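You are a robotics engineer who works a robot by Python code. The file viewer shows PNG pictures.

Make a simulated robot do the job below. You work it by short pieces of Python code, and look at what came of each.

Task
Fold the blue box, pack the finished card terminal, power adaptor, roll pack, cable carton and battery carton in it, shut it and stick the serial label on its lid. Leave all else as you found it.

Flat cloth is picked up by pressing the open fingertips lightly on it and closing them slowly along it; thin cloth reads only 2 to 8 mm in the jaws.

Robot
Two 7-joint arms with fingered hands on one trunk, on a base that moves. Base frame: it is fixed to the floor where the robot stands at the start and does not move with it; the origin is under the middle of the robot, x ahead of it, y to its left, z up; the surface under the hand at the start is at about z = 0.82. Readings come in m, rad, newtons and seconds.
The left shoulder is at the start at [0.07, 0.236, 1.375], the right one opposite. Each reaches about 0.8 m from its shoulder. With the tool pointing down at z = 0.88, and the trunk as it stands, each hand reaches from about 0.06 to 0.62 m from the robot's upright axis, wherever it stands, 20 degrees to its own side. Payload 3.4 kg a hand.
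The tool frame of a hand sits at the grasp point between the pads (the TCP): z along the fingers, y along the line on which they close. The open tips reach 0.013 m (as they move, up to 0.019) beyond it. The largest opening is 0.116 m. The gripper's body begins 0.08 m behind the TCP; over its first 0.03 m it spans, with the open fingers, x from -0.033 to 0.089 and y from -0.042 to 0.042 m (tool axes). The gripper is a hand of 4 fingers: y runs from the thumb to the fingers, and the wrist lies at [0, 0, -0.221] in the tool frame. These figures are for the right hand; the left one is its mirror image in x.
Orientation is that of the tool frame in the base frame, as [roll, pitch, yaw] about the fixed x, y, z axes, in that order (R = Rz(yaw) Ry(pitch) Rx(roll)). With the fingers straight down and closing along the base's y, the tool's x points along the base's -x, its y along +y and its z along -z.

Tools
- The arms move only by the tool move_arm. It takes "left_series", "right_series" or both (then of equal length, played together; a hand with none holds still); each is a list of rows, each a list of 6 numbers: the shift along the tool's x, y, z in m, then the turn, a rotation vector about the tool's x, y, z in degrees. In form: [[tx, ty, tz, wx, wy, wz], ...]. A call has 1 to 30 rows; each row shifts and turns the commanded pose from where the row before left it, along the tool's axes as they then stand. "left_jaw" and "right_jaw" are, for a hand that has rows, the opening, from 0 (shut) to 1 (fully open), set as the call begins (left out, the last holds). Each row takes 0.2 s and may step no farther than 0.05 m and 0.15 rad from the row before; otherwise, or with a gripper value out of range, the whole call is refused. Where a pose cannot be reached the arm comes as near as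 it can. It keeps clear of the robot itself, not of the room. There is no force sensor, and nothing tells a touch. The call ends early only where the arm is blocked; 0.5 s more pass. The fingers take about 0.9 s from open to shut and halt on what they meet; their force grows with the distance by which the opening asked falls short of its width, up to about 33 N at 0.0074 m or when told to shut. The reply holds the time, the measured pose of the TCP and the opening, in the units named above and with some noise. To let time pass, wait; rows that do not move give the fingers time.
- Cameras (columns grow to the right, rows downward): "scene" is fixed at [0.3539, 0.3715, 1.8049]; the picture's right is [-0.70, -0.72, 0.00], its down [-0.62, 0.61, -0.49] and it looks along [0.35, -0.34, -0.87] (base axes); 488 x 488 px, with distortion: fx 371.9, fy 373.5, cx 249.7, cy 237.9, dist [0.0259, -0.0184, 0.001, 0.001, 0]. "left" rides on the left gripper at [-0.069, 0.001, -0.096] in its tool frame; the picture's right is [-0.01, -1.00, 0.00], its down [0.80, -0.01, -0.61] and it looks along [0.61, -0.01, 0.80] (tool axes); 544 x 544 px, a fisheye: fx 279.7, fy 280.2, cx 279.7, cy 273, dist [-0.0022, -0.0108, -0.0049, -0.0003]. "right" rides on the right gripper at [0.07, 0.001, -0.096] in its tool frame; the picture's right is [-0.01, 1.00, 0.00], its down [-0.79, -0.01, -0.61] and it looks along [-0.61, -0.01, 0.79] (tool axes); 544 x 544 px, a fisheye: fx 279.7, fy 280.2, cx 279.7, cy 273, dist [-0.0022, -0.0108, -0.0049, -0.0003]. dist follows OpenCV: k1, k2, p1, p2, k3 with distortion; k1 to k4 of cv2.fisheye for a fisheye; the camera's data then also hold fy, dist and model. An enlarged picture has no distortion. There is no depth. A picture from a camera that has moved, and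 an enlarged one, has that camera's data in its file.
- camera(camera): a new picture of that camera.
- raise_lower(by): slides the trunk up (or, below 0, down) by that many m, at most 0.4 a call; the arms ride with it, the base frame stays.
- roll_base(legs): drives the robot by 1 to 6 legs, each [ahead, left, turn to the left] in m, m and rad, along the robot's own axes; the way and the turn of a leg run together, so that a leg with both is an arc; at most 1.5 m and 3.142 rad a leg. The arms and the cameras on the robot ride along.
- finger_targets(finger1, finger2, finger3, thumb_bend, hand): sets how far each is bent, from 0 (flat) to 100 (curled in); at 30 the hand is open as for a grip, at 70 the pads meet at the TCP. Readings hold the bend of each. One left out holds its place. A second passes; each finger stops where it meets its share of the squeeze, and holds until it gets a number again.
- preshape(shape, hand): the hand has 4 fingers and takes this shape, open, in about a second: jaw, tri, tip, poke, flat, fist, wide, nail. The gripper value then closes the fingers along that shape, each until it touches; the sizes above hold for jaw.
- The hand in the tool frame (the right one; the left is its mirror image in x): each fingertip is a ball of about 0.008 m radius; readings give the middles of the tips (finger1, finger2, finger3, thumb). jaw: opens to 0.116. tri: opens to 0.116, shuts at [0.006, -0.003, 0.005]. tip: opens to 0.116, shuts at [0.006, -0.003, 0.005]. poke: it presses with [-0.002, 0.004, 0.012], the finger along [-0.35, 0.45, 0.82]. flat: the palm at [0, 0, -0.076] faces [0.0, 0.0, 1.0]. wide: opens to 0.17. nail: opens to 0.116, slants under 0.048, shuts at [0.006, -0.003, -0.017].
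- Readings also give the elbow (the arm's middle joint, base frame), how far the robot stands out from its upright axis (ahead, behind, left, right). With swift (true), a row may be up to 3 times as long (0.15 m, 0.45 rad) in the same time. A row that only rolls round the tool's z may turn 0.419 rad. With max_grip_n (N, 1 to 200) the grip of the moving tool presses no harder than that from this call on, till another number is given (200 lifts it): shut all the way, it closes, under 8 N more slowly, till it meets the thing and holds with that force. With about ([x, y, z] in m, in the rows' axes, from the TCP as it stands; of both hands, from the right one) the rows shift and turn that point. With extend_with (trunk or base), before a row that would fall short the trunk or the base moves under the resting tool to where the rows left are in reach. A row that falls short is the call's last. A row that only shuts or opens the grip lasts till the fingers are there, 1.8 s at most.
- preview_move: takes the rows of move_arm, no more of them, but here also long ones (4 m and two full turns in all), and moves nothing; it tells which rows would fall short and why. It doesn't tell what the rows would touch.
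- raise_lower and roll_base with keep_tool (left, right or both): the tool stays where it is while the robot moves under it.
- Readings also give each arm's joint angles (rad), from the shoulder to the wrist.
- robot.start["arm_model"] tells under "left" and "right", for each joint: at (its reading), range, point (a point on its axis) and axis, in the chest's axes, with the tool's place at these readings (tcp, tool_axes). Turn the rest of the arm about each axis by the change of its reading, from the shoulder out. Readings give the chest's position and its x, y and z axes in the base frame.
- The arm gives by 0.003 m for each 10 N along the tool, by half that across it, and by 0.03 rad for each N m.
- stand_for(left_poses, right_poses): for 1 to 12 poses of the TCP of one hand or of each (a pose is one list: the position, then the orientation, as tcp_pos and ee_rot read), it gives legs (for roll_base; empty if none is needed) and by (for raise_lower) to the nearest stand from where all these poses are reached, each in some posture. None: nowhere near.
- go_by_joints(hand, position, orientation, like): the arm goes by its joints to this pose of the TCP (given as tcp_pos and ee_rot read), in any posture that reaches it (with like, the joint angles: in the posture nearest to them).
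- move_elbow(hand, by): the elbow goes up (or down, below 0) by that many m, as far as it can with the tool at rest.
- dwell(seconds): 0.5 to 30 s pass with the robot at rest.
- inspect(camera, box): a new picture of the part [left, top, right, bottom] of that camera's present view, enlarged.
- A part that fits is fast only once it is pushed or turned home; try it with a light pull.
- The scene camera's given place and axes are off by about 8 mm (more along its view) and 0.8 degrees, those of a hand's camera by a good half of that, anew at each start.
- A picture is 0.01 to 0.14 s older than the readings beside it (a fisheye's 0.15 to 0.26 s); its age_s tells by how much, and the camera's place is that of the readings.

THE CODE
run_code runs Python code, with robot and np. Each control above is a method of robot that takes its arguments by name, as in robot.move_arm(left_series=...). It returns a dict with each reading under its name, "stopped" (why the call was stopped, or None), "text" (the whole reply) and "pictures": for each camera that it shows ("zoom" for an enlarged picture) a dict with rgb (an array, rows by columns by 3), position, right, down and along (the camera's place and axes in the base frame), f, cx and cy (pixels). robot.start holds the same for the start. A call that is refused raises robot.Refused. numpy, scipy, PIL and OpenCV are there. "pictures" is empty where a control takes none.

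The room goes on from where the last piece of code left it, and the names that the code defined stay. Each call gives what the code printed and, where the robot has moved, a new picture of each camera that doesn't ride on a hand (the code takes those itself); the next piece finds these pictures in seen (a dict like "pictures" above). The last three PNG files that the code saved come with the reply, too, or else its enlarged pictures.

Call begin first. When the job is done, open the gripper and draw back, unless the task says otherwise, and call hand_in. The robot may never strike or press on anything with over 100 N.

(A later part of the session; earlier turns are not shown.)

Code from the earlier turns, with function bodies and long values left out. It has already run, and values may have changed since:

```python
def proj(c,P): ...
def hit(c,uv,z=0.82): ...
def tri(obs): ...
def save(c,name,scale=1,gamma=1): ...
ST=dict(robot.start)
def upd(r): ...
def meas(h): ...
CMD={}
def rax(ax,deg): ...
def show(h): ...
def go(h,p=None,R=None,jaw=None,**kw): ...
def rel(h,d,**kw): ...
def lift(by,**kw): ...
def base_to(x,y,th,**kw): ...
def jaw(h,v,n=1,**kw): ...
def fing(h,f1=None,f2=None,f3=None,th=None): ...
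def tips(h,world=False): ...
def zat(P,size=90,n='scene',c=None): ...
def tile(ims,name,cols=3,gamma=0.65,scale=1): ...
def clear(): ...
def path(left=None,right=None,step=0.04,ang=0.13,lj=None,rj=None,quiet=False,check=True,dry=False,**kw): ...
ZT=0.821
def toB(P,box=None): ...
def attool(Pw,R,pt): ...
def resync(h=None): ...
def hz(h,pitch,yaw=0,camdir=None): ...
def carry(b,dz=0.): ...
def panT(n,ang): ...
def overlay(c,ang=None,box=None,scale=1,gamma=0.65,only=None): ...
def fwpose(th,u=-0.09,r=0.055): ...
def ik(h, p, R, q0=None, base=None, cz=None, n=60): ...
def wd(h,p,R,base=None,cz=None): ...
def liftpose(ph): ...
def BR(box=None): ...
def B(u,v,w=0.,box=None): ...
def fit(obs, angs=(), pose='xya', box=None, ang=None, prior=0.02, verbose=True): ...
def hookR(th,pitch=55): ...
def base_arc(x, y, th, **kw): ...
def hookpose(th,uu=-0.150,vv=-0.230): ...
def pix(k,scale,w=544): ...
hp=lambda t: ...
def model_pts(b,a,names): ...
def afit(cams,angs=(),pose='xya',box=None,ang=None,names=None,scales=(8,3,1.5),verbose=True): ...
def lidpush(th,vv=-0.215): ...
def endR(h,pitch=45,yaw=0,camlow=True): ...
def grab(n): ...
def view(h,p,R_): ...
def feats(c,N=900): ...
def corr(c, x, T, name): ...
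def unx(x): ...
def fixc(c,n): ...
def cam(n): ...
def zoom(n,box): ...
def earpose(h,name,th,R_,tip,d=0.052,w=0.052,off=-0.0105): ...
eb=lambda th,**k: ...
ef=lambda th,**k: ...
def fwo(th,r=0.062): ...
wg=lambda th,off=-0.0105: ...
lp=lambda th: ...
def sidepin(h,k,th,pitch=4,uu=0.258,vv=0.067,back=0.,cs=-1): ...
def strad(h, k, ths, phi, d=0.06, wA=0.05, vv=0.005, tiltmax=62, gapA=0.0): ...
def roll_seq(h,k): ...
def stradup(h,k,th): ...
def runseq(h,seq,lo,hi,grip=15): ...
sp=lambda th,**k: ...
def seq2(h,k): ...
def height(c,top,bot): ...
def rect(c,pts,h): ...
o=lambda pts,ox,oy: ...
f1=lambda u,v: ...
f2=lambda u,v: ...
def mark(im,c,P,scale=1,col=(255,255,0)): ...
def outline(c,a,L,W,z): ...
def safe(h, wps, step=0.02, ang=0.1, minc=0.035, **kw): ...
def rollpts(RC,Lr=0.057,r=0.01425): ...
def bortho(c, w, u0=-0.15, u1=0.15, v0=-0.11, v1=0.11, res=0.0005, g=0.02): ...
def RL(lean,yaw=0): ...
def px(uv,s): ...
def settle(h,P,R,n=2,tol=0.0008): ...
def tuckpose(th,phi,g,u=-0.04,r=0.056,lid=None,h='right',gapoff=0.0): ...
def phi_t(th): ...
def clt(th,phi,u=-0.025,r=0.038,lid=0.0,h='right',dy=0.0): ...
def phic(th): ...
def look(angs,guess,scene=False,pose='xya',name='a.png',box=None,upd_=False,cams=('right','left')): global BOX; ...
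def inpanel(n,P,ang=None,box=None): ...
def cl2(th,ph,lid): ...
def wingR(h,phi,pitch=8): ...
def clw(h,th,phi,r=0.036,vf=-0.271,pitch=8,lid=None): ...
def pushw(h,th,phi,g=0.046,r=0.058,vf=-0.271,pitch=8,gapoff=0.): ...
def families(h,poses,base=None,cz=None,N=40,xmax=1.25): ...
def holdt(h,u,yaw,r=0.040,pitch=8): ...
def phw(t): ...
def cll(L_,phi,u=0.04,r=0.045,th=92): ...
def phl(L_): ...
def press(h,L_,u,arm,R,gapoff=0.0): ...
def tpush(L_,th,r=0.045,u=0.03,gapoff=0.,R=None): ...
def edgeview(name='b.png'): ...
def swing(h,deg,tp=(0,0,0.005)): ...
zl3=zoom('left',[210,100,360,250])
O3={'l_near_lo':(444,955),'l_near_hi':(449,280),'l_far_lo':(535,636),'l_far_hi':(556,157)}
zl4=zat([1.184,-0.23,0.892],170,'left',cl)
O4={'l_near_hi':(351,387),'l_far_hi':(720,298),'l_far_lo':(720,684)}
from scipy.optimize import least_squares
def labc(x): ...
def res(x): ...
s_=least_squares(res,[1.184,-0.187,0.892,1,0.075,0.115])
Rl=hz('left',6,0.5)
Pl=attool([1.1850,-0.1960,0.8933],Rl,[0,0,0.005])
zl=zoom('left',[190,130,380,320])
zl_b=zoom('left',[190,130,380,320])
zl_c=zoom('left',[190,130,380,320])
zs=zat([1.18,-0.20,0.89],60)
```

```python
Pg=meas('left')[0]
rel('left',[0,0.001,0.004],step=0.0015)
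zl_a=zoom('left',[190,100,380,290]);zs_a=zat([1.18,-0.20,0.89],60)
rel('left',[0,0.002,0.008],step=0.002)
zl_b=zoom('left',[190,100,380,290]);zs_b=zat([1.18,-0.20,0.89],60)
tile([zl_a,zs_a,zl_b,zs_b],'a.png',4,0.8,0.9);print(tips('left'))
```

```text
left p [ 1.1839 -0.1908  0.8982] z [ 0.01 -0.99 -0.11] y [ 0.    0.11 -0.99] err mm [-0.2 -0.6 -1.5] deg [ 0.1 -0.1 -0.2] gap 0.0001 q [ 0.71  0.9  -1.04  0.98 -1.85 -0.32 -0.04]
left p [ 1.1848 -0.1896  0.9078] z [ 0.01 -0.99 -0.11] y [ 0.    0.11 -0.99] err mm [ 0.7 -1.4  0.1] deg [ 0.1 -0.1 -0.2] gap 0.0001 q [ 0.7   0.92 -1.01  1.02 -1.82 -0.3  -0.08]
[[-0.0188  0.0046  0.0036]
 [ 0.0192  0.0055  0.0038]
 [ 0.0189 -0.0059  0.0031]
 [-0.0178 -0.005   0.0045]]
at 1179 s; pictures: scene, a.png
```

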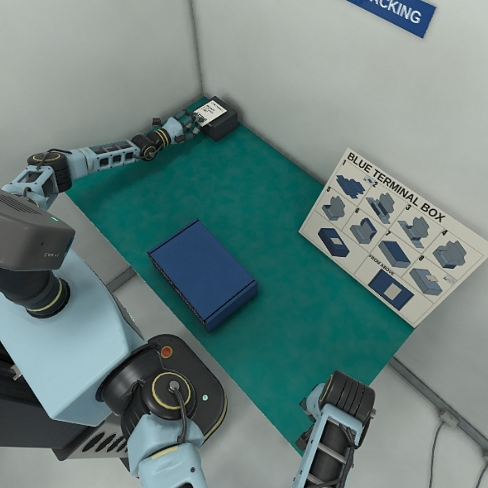

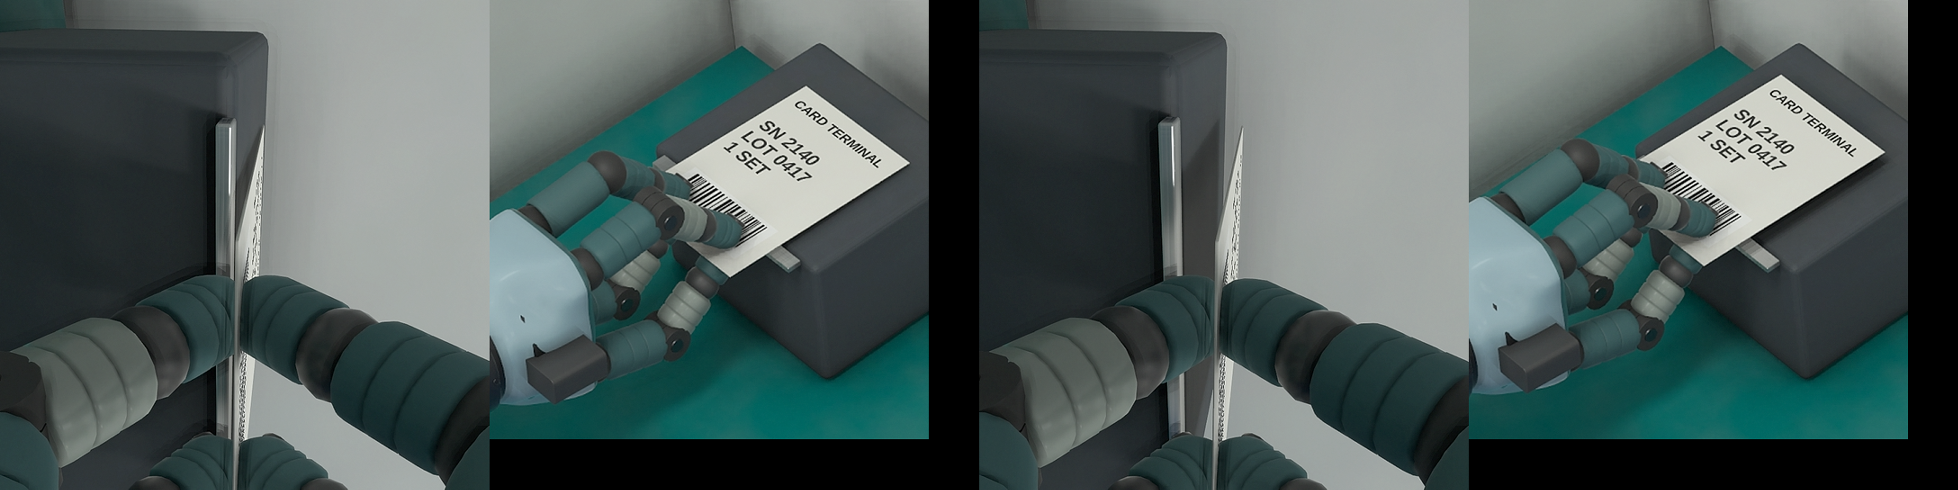

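```python
rel('left',[0,0.01,0.035],step=0.008)
safe('left',[(np.array([1.14,-0.08,0.955]),Rl)],step=0.015)
lift(1.31-ST['chest position'][2])
base_to(0.70,0.66,-np.pi/2);resync()
show('left');show('right')
cl=cam('left');p_,R_=meas('left');zl=zoom('left',[190,100,380,290]);zs=zat(p_+0.05*R_[:,2],70)
tile([cl,zl,zs],'a.png',3,0.8,1.1)
```

```text
left p [ 1.1843 -0.1796  0.9403] z [ 0.01 -0.99 -0.11] y [ 0.    0.11 -0.99] err mm [ 0.2 -1.4 -2.4] deg [ 0.1 -0.2 -0.1] gap 0.0001 q [ 0.6   1.   -0.84  1.21 -1.56 -0.21 -0.39]
left p [ 1.1427 -0.0806  0.9549] z [ 0.   -0.99 -0.11] y [ 0.    0.11 -0.99] err mm [ 2.7 -0.6 -0.1] deg [ 0.1 -0.2 -0.2] gap 0.0001 q [ 0.3   1.36 -0.83  1.78 -1.   -0.53 -0.79]
clear 0.078 elbow [1.2214, 0.3963, 1.123]
chest [0.7209, 0.5047, 1.3074] None [-0.816, 0.124]
base [0.7008, 0.6582, -1.574] stopped None out [0.605, 0.263, 0.564, 0.554]
left p [1.1194 0.069  1.0733] z [ 0.   -0.99 -0.11] y [ 0.    0.11 -0.99] err mm [0. 0. 0.] deg [0. 0. 0.] gap 0.0001 q [ 0.32  1.37 -0.86  1.78 -1.   -0.53 -0.78]
right p [0.2758 0.3745 1.0937] z [ 0.  0. -1.] y [ 1.   -0.01  0.  ] err mm [0. 0. 0.] deg [0. 0. 0.] gap 0.0 q [ 0.86  2.07 -1.    2.3   1.76 -1.31 -1.26]
at 1189 s; pictures: scene, a.png
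```

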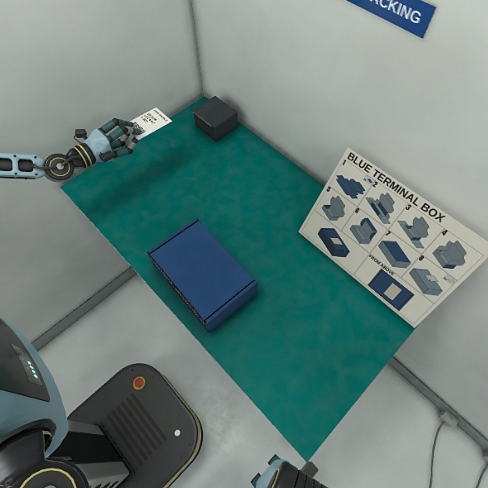

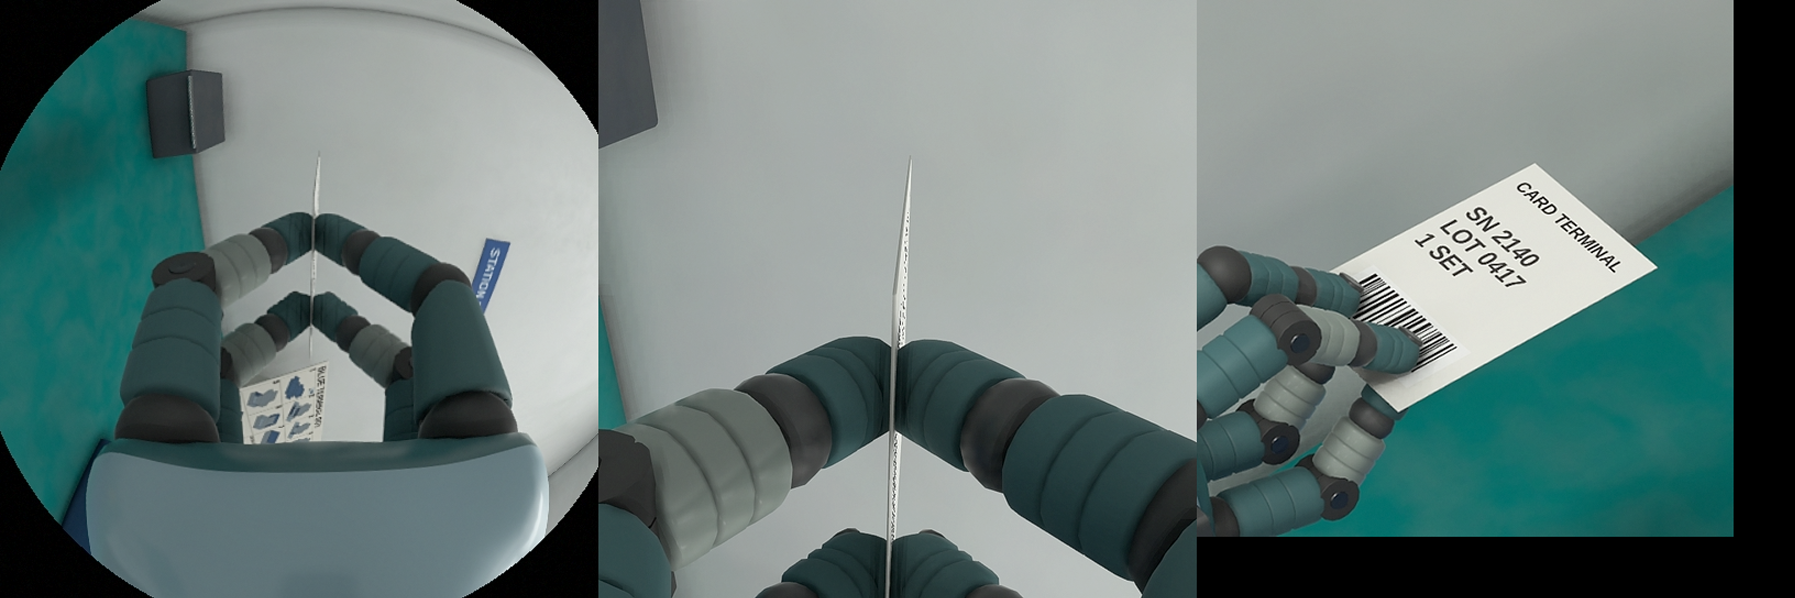

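```python
FE=np.array([-0.001,-0.004,0.110]);WL=0.0815
def labpose(pitch,du=0,dv=0,dw=0,yaw=0):
    R=BR()@hz('left',pitch,yaw)
    return attool(B(-0.0195+du,-0.0575+dv,WL+dw),R,FE),R
p1,R1=labpose(21,dw=0.025)
path(left=[(np.array([0.95,0.14,1.03]),hz('left',12,-2)),(p1+[0.03,0,0.03],R1),(p1,R1)],step=0.02)
upd(robot.dwell(seconds=0.5))
cl=cam('left');zl=zoom('left',[190,100,380,290]);zs=zat(B(-0.01,0,0.09),135)
save(zs['rgb'],'b.png',2,0.7)
b_,a_=afit([cl],[],'xya')
tile([overlay(cl,a_,b_),zl],'a.png',2,1,1.5)
```

```text
left p [0.7331 0.2134 0.9631] z [-0.06 -0.93 -0.36] y [ 0.02  0.36 -0.93] err mm [ 1.3 -1.6 -0.1] deg [ 0.2  0.1 -0. ] gap 0.0001 q [ 0.27  0.47 -1.28  1.97 -0.78 -1.27 -1.72]
{'c': [0.7519, 0.1648], 'a': -3.1311} {} weight {'x': 1.0, 'y': 256.0, 'a': 145.0} inl 0.41
at 1196 s; pictures: scene, b.png, a.png
```

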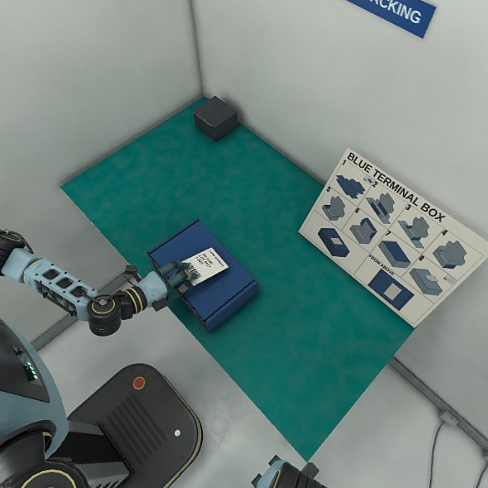

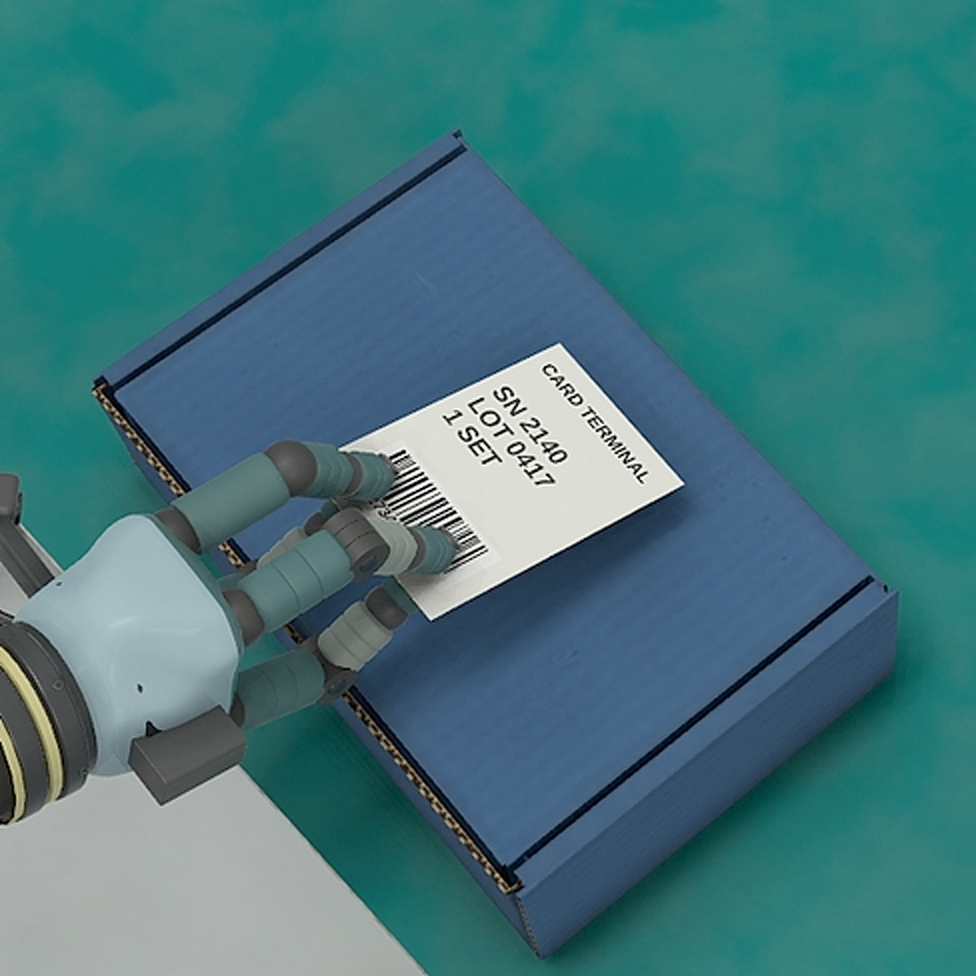

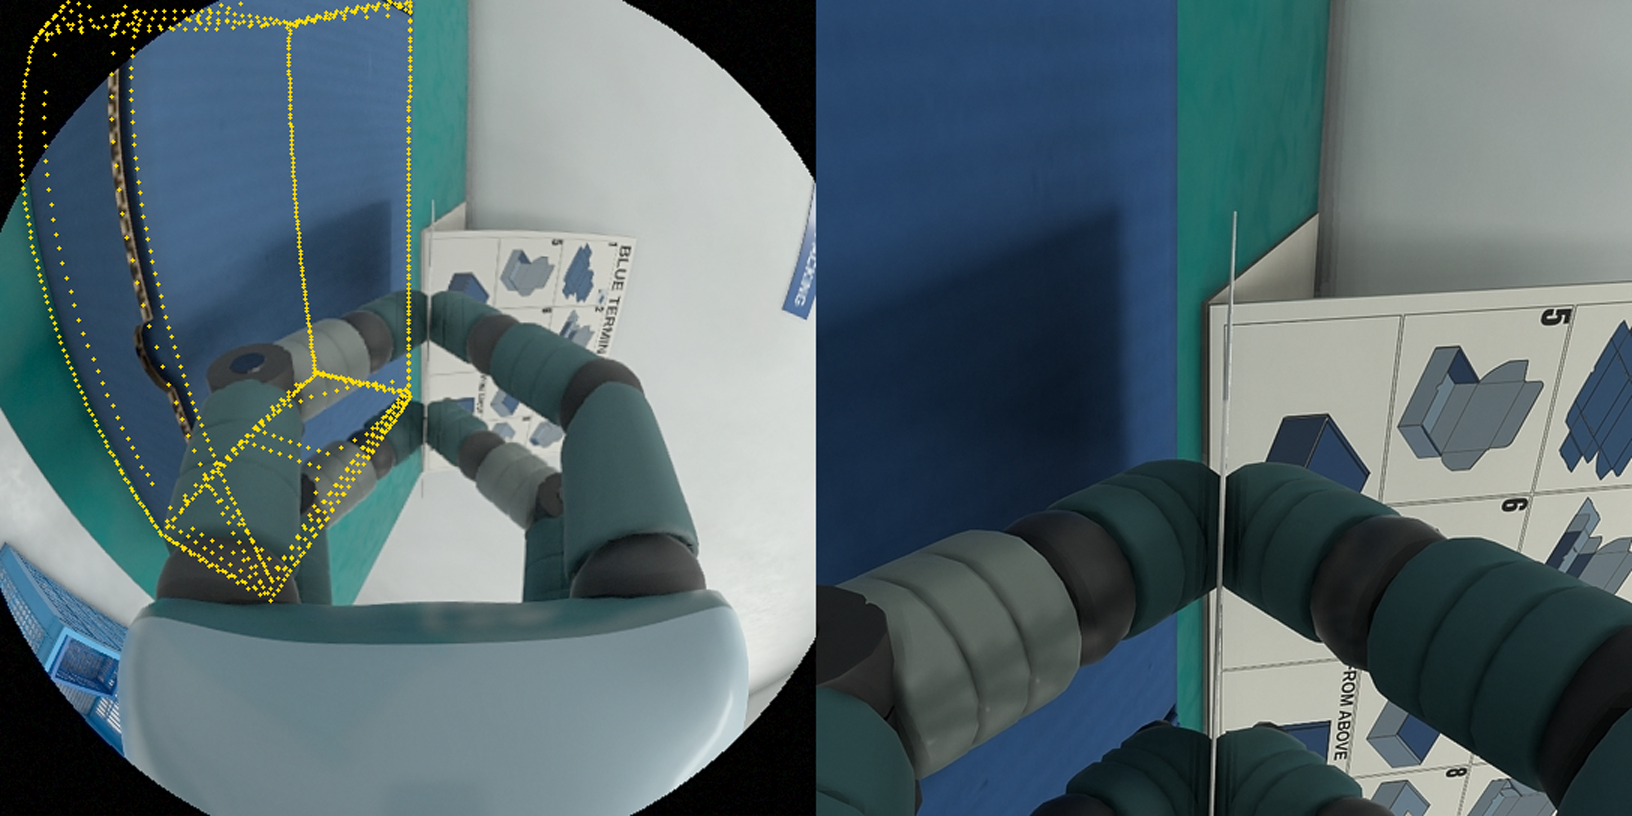

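```python
def boxin(c,uvs,s):
    # box pose from its four outer top corners (front+u, back+u, back-u, front-u) in one picture
    P=np.array([hit(c,px(u,s),ZT+0.0805) for u in uvs]);cen=P.mean(0)
    e=(P[0]-P[3]+P[1]-P[2]);f=(P[0]-P[1]+P[3]-P[2])
    a=(np.degrees(np.arctan2(e[1],e[0]))+np.degrees(np.arctan2(f[1],f[0]))-90)/2
    print('size',np.linalg.norm(e)/2,np.linalg.norm(f)/2)
    return dict(c=cen[:2],a=a)
bs=boxin(zs,[(93,381),(458,128),(899,591),(521,894)],2);print(bs)
p_,R_=meas('left')
for nm,uv,tl in [('far+u',(559,343),(-0.038,0.001,0.110)),('far-u',(684,485),(0.037,0.001,0.110)),('near-u',(431,620),(0.037,0.0,-0.005))]:
    Pm=p_+R_@np.array(tl);Ps=hit(zs,px(uv,2),Pm[2]);print(nm,np.round(toB(Ps,bs),4),'by hand',np.round(toB(Pm),4))
```

```text
size 0.26559912400364566 0.17363420014267056
{'c': array([0.7483, 0.1655]), 'a': np.float64(-3.2710204245259504)}
far+u [ 0.0192 -0.0514  0.1008] by hand [ 0.0192 -0.0565  0.1008]
far-u [-0.057  -0.0495  0.1009] by hand [-0.0558 -0.0565  0.1009]
near-u [-0.0566  0.0581  0.1435] by hand [-0.0557  0.0503  0.1435]
at 1196 s; pictures: none, as the robot has not moved
```

```python
FE=np.array([-0.001,0.001,0.110])
p1,R1=labpose(20,dv=-0.0075,dw=0.006,yaw=0.6)
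go('left',p1,R1,step=0.005)
zl=zoom('left',[230,100,330,200]);zs=zat(B(-0.01,0,0.09),135);zs2=zat(B(-0.02,-0.03,0.085),60)
save(zs['rgb'],'b.png',2,0.7);tile([zl,zs2],'a.png',2,0.6,1.5)
p_,R_=meas('left');print(toB(p_+R_@FE),toB(tips('left',True)))
```

```text
left p [0.7337 0.2047 0.9471] z [-0.05 -0.94 -0.35] y [ 0.01  0.35 -0.94] err mm [ 3.5 -1.7  0. ] deg [0.4 0.3 0. ] gap 0.0001 q [ 0.27  0.44 -1.28  1.88 -0.83 -1.24 -1.66]
[-0.0162 -0.0663  0.0869] [[ 0.0008  0.0349  0.1204]
 [-0.0372  0.0346  0.1197]
 [-0.0368  0.0313  0.1307]
 [-0.001   0.0313  0.1304]]
at 1197 s; pictures: scene, b.png, a.png
```

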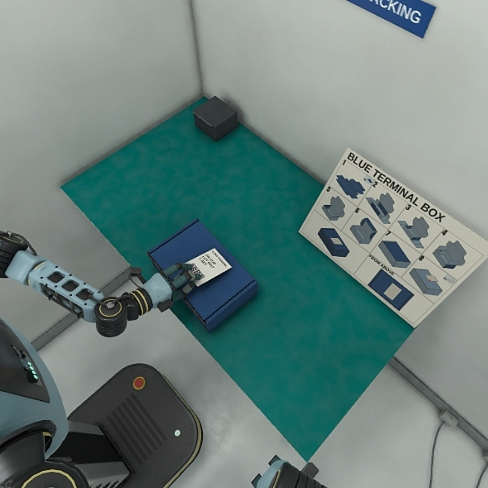

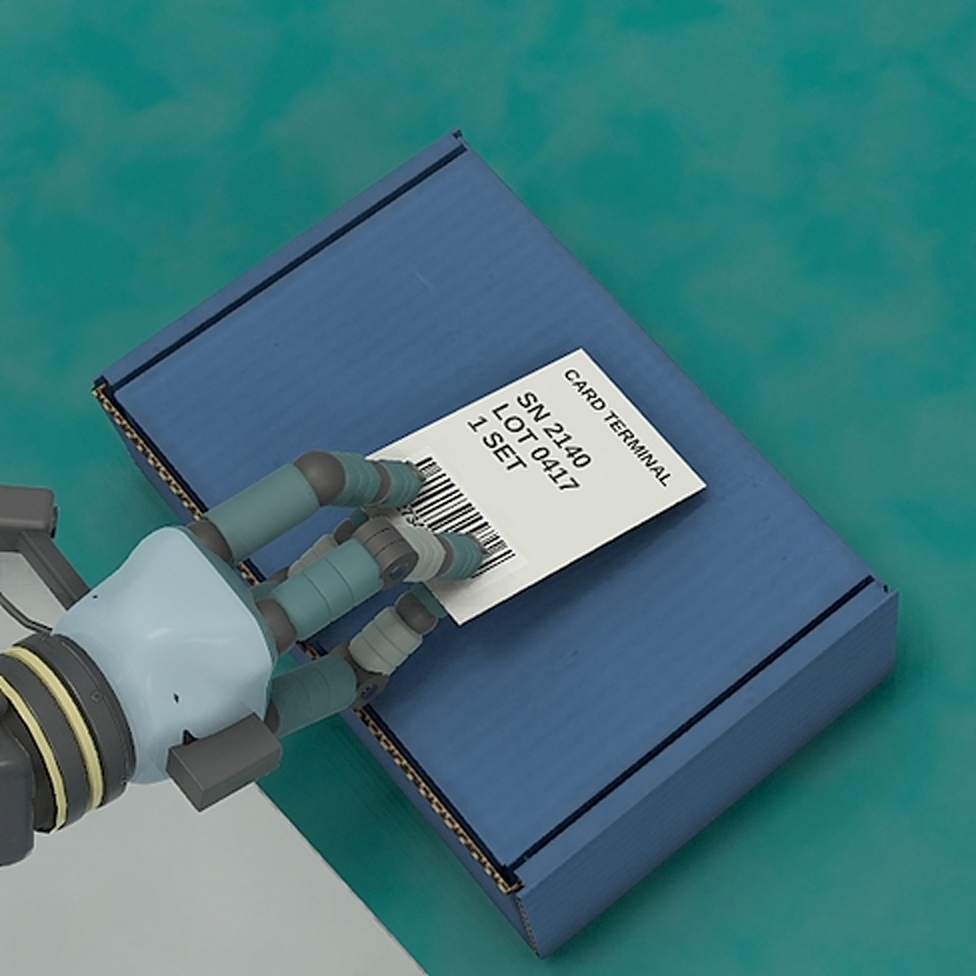

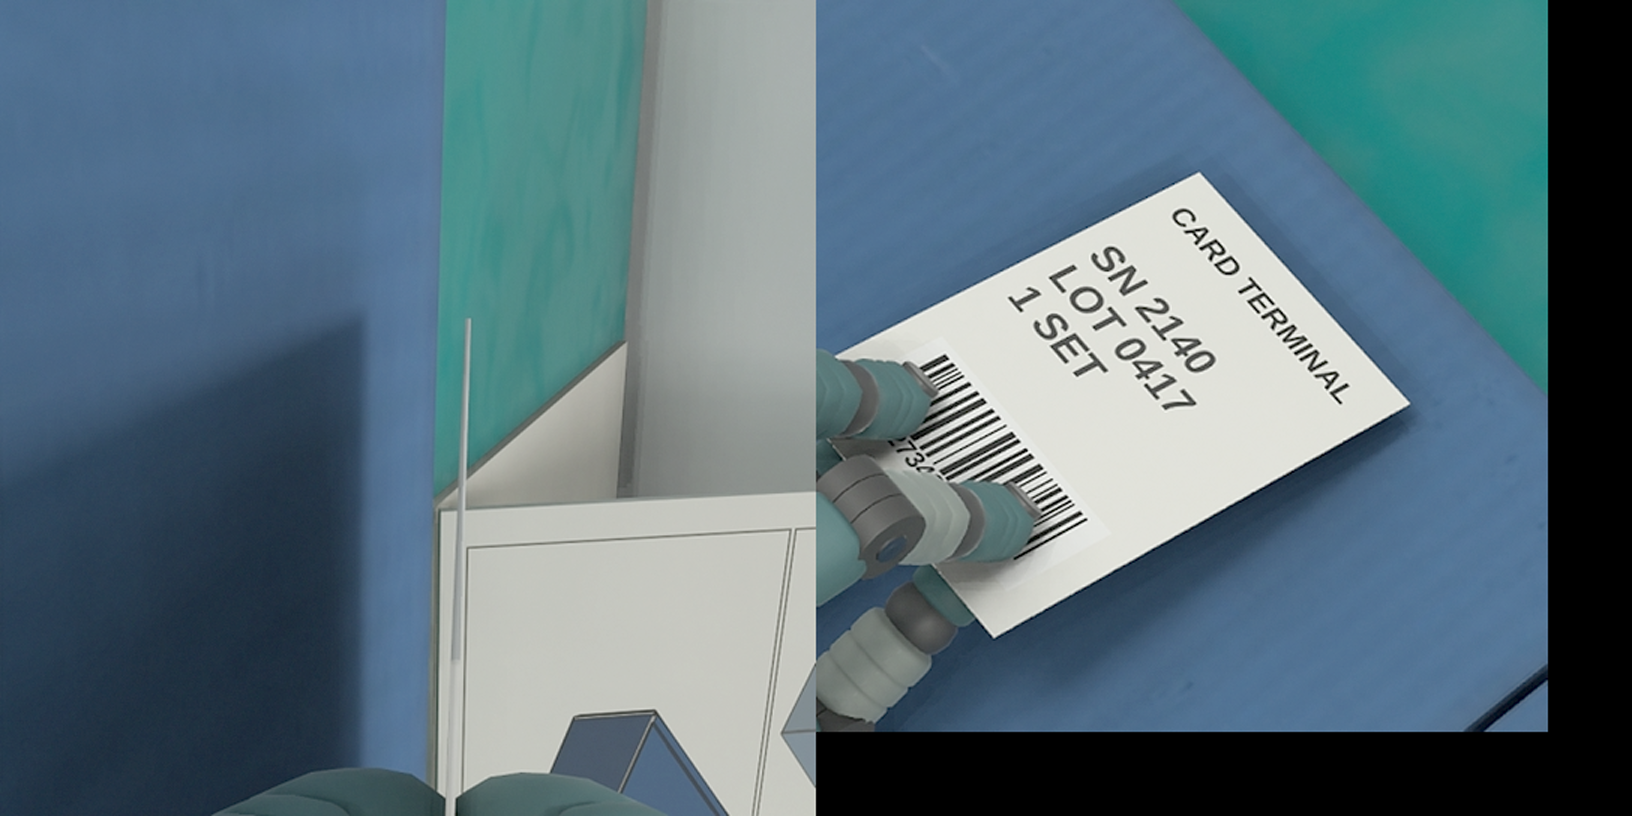

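```python
C_=[toB(hit(zs,px(uv,2),ZT+w),bs) for uv,w in [((582,348),0.0935),((706,487),0.0935),((459,626),0.132)]];print(np.round(C_,4))
m_=(C_[0]+C_[1])/2;d_=np.array([-0.0195-m_[0],-0.0590-m_[1],-0.009]);print(d_)
assert np.abs(d_[:2]).max()<0.008
rel('left',BR()@d_,step=0.003)
zl=zoom('left',[230,100,330,200]);zs=zat(B(-0.01,0,0.09),135);zs2=zat(B(-0.02,-0.03,0.085),60)
save(zs['rgb'],'b.png',2,0.7);tile([zl,zs2],'a.png',2,0.6,1.5)
p_,R_=meas('left');print(toB(p_+R_@FE),toB(tips('left',True)))
```

```text
[[ 0.0154 -0.0586  0.0935]
 [-0.06   -0.057   0.0935]
 [-0.0599  0.0505  0.132 ]]
[ 0.0028 -0.0012 -0.009 ]
left p [0.7345 0.2058 0.9383] z [-0.05 -0.94 -0.34] y [ 0.02  0.34 -0.94] err mm [1.5 0.7 0.2] deg [-0.  -0.2 -0.1] gap 0.0001 q [ 0.27  0.44 -1.29  1.86 -0.84 -1.22 -1.63]
[-0.0153 -0.0654  0.0787] [[ 0.0015  0.036   0.1118]
 [-0.0365  0.0358  0.1108]
 [-0.0368  0.0321  0.1214]
 [-0.0004  0.0324  0.1218]]
at 1198 s; pictures: scene, b.png, a.png
```

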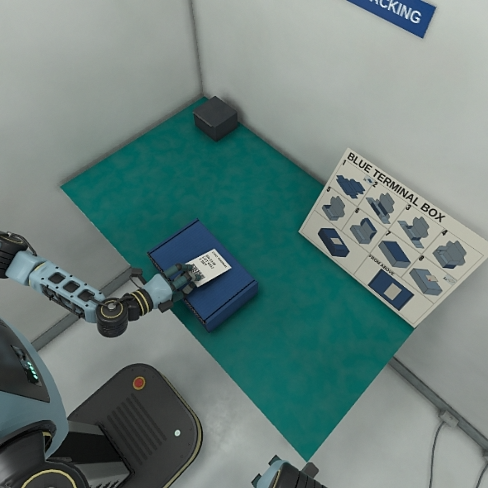

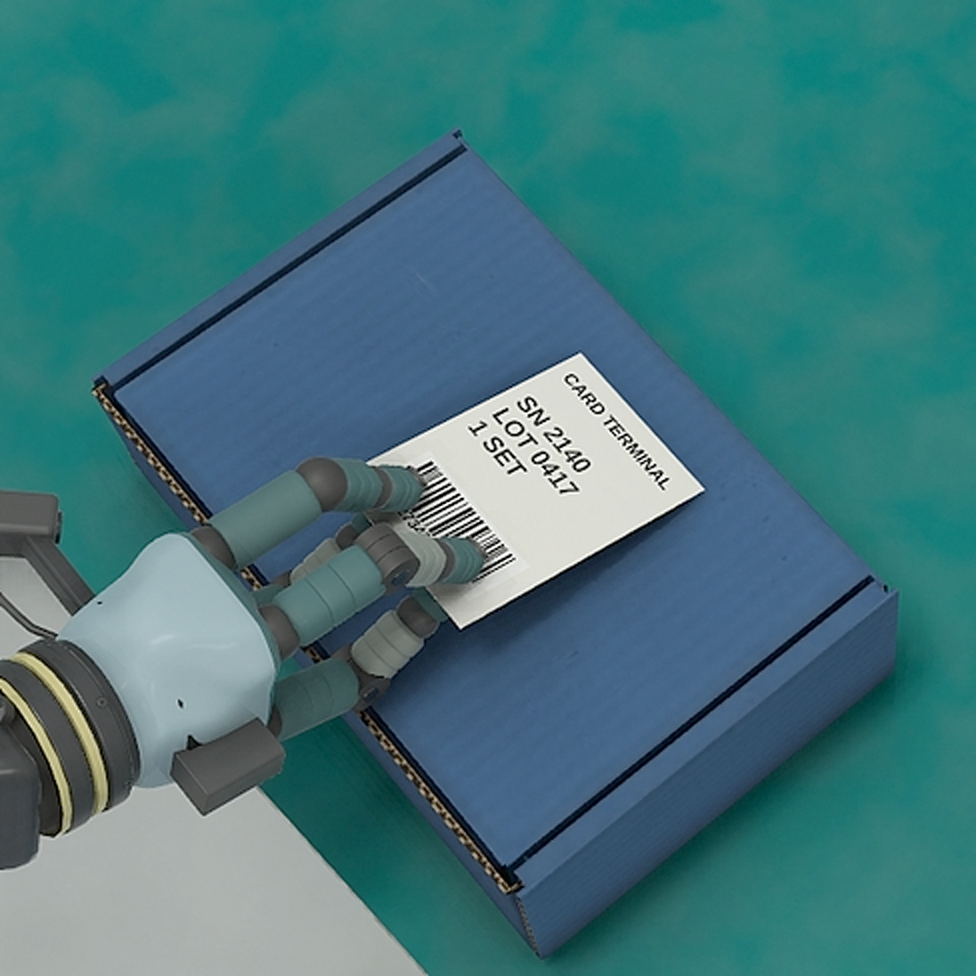

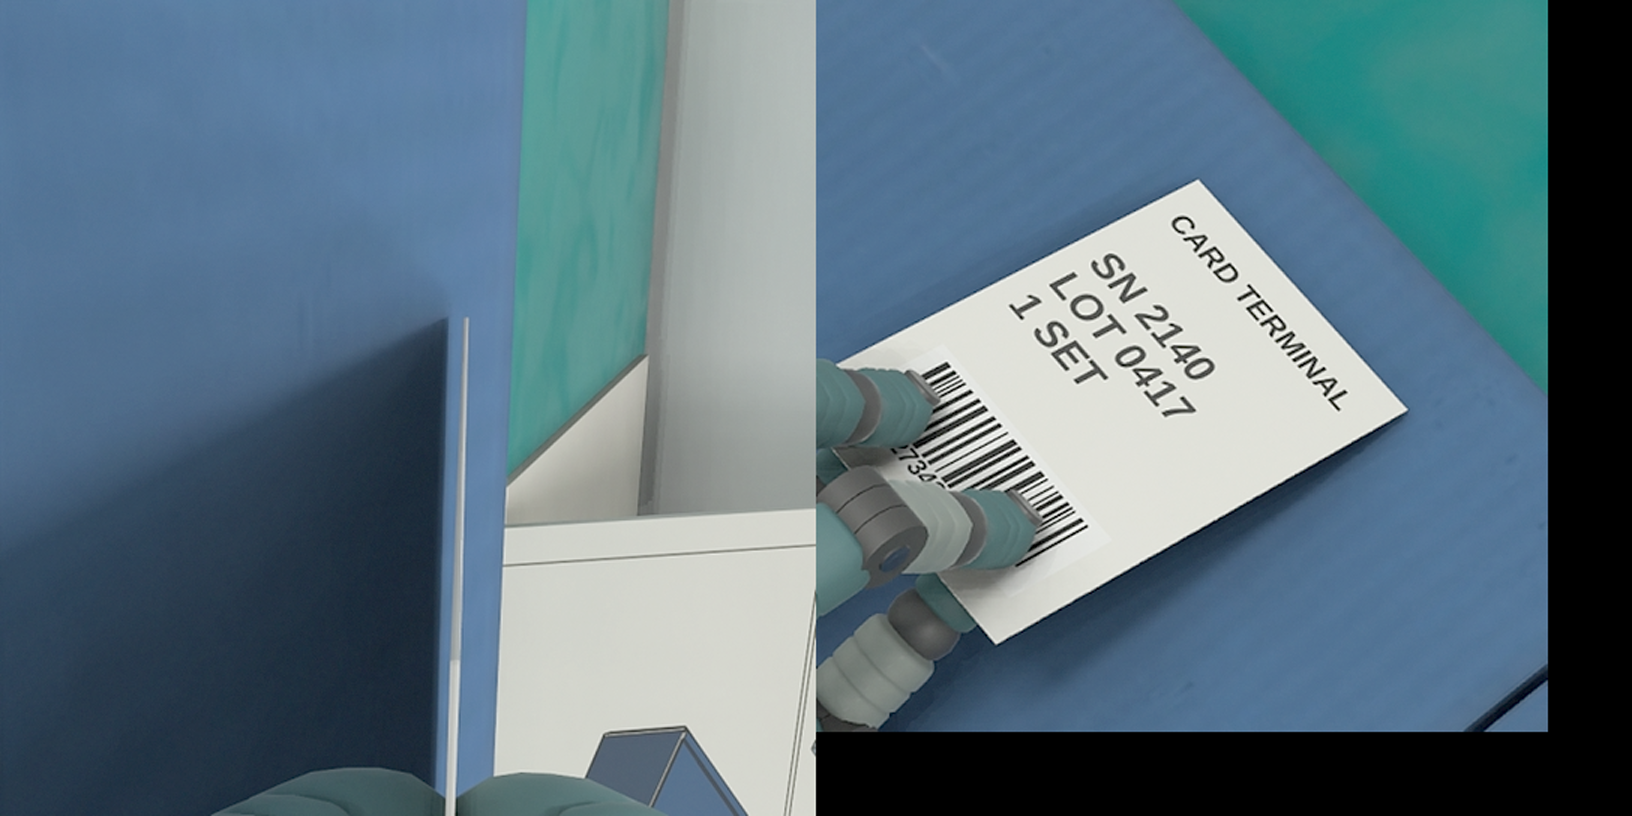

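```python
C_=[toB(hit(zs,px(uv,2),ZT+w),bs) for uv,w in [((581,352),0.083),((705,490),0.083),((461,629),0.1215)]];print(np.round(C_,4))
m_=(C_[0]+C_[1])/2;d_=np.array([-0.0195-m_[0],-0.0585-m_[1],0]);print(d_)
assert np.abs(d_[:2]).max()<0.006
if np.abs(d_).max()>0.001: rel('left',BR()@d_,step=0.003)
rel('left',[0,0,-0.002],step=0.001)
zl=zoom('left',[230,100,330,200]);zs=zat(B(-0.01,0,0.09),135);zs2=zat(B(-0.02,-0.03,0.085),60)
save(zs['rgb'],'b.png',2,0.7);tile([zl,zs2],'a.png',2,0.6,1.5)
p_,R_=meas('left');print(toB(p_+R_@FE),toB(tips('left',True)))
```

```text
[[ 0.0192 -0.06    0.083 ]
 [-0.0567 -0.0588  0.083 ]
 [-0.0569  0.049   0.1215]]
[-0.0008  0.0009  0.    ]
left p [0.734  0.2054 0.9363] z [-0.05 -0.94 -0.34] y [ 0.02  0.34 -0.94] err mm [1.  0.3 0.2] deg [ 0.1 -0.2 -0.2] gap 0.0001 q [ 0.27  0.44 -1.29  1.85 -0.85 -1.22 -1.63]
[-0.0159 -0.0658  0.0766] [[ 0.0011  0.0355  0.1098]
 [-0.0369  0.0354  0.1088]
 [-0.0372  0.0317  0.1194]
 [-0.0008  0.032   0.1198]]
at 1199 s; pictures: scene, b.png, a.png
```

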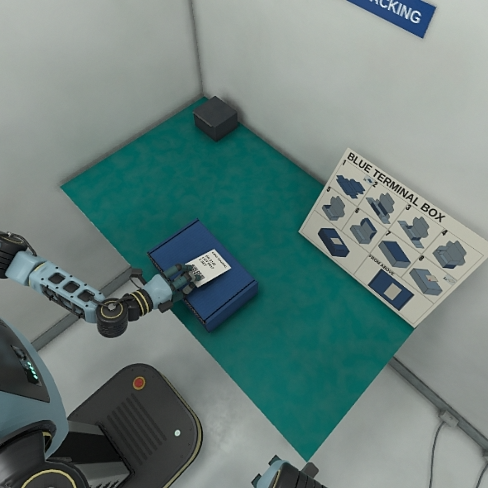

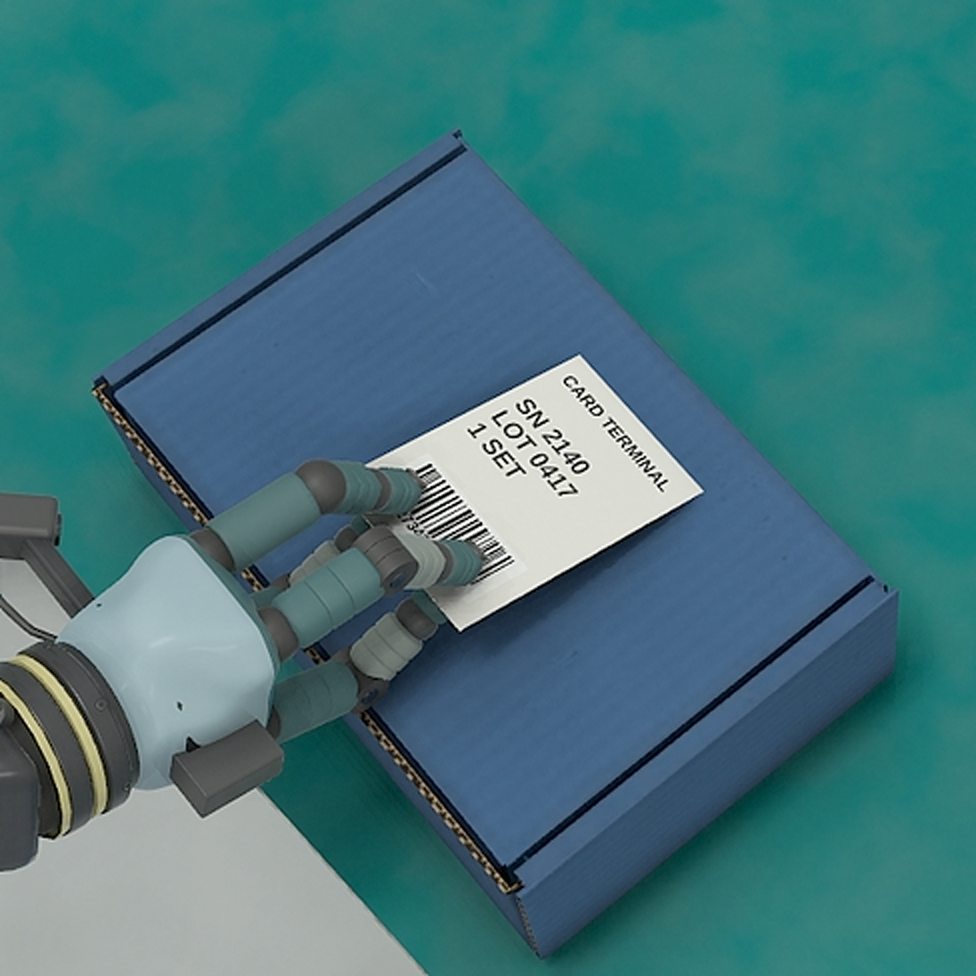

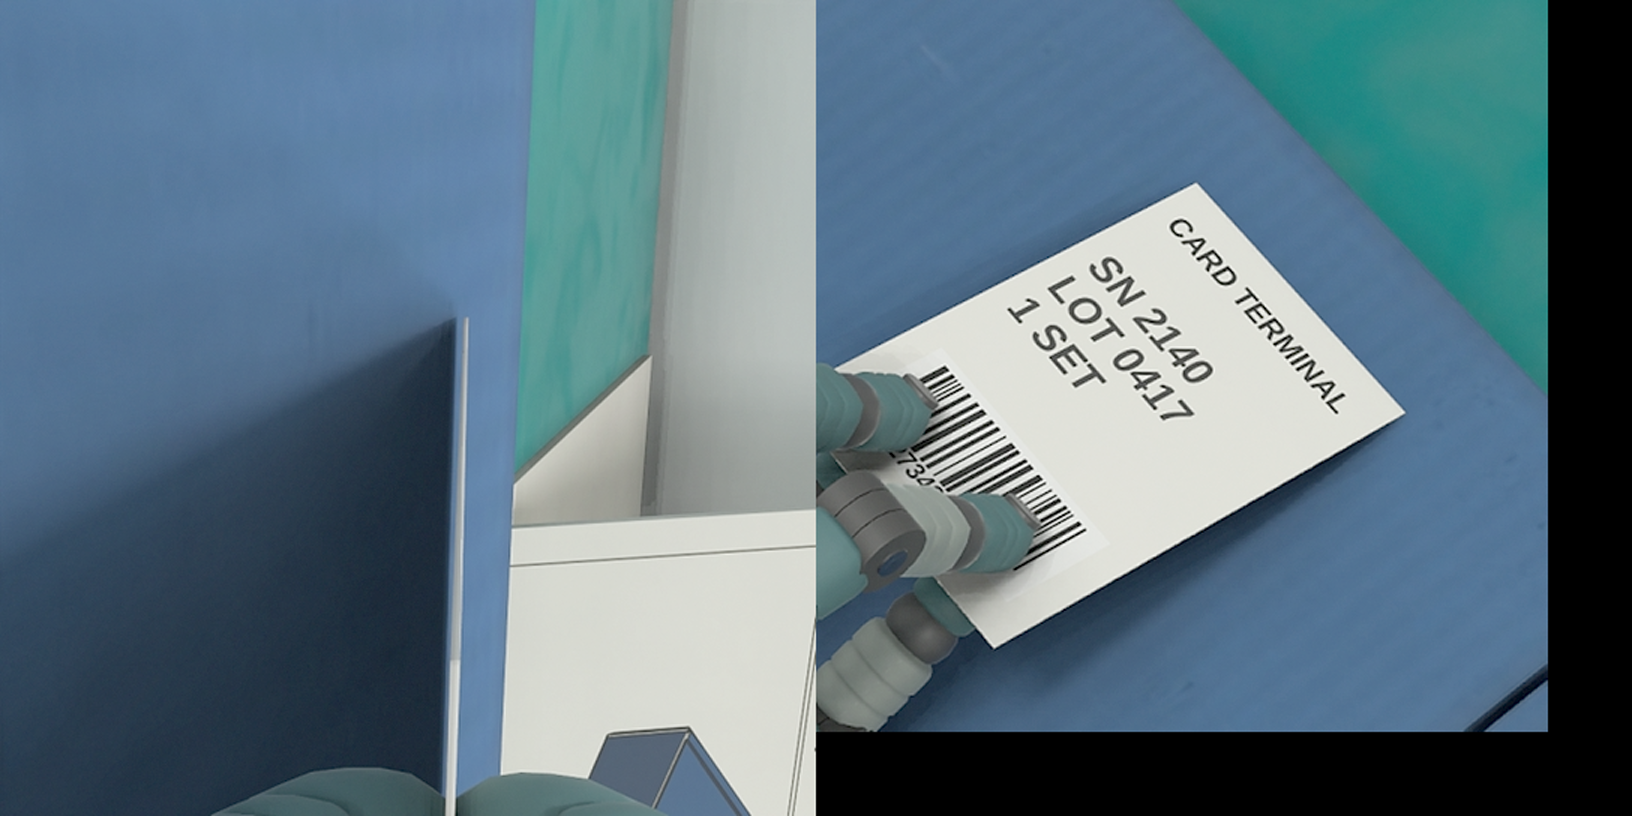

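```python
rel('left',[0,0,-0.0008],step=0.001,quiet=True)
jaw('left',0.06,4)
show('left')
zl=zoom('left',[190,100,380,290]);zs=zat(B(-0.01,0,0.09),135);zs2=zat(B(-0.02,-0.03,0.085),60)
tile([zl,zs2],'a.png',2,0.6,1.5)
print(toB(tips('left',True)))
```

```text
left p [0.7339 0.2059 0.9352] z [-0.05 -0.94 -0.34] y [ 0.02  0.34 -0.94] err mm [ 0.9  0.8 -0.1] deg [ 0.2 -0.1 -0.1] gap 0.0052 q [ 0.27  0.44 -1.29  1.85 -0.85 -1.22 -1.63]
[[ 0.0008  0.0372  0.1046]
 [-0.0367  0.0377  0.1049]
 [-0.0356  0.0302  0.1209]
 [ 0.0006  0.0302  0.1216]]
at 1201 s; pictures: scene, a.png
```

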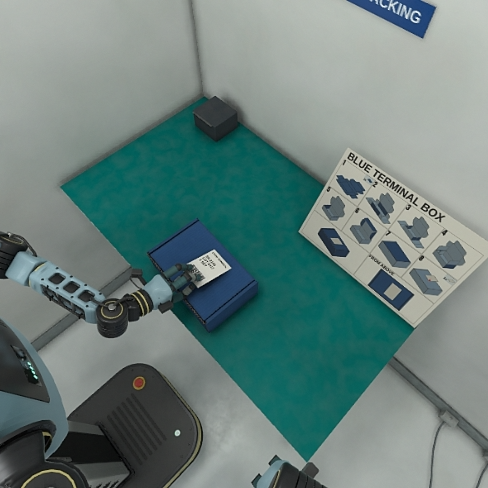

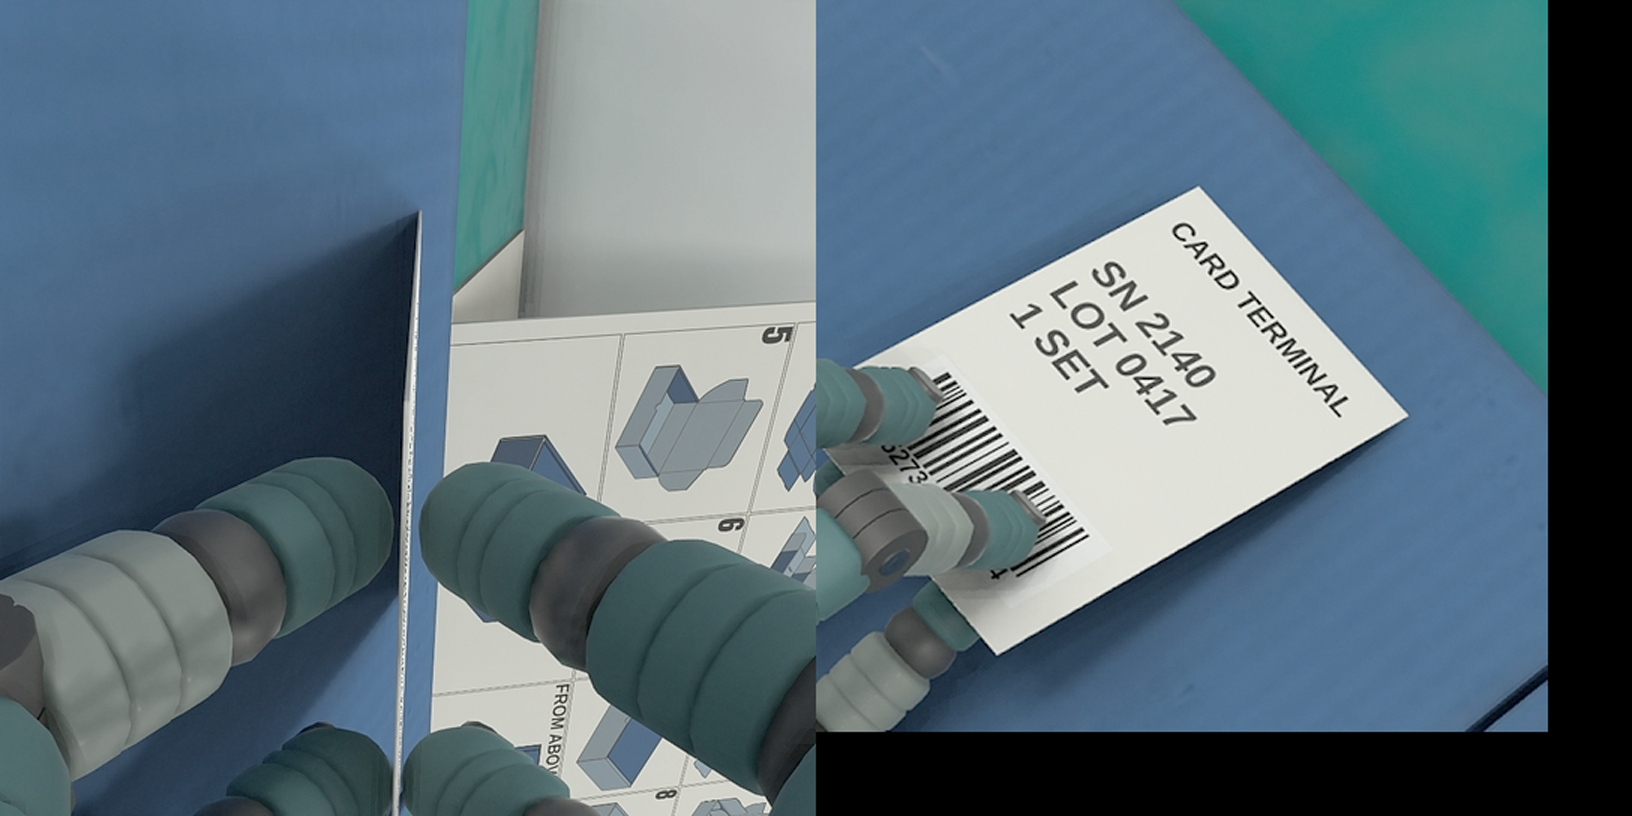

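```python
print(ST['left_bend'])
fing('left',f3=55,th=55);print(ST['left_bend'],tips('left'))
T_=tips('left')[:2].mean(0);p_,R_=CMD['left'];T0=p_+R_@T_
W=[]
for s in (0.25,0.5,0.75,1.0):
    R=BR()@hz('left',20+16*s,0.6)
    W.append((attool(T0+BR()@np.array([0,0.0032*np.sqrt(s)+0.0025*s,-0.0125*s**1.3]),R,T_),R))
path(left=W,step=0.003,ang=0.04)
zl=zoom('left',[190,100,380,290]);zs2=zat(B(-0.02,-0.03,0.085),60)
tile([zl,zs2],'a.png',2,0.6,1.5)
print(toB(tips('left',True)))
```

```text
[70.0, 70.0, 70.0, 68.0]
[70.0, 70.0, 57.0, 55.0] [[-0.0187  0.0088  0.0039]
 [ 0.0187  0.0083  0.0043]
 [ 0.0195 -0.027   0.0057]
 [-0.0182 -0.0301  0.0041]]
left p [0.7341 0.208  0.9243] z [-0.04 -0.81 -0.59] y [ 0.03  0.59 -0.81] err mm [ 0.9 -0.1  1.6] deg [-0.1  0.  -0.2] gap 0.0238 q [ 0.3   0.43 -1.2   1.93 -0.46 -1.29 -1.86]
[[ 0.0009  0.0419  0.0939]
 [-0.0368  0.0428  0.0916]
 [-0.0365  0.0181  0.1244]
 [ 0.0005  0.0189  0.1253]]
at 1204 s; pictures: scene, a.png
```

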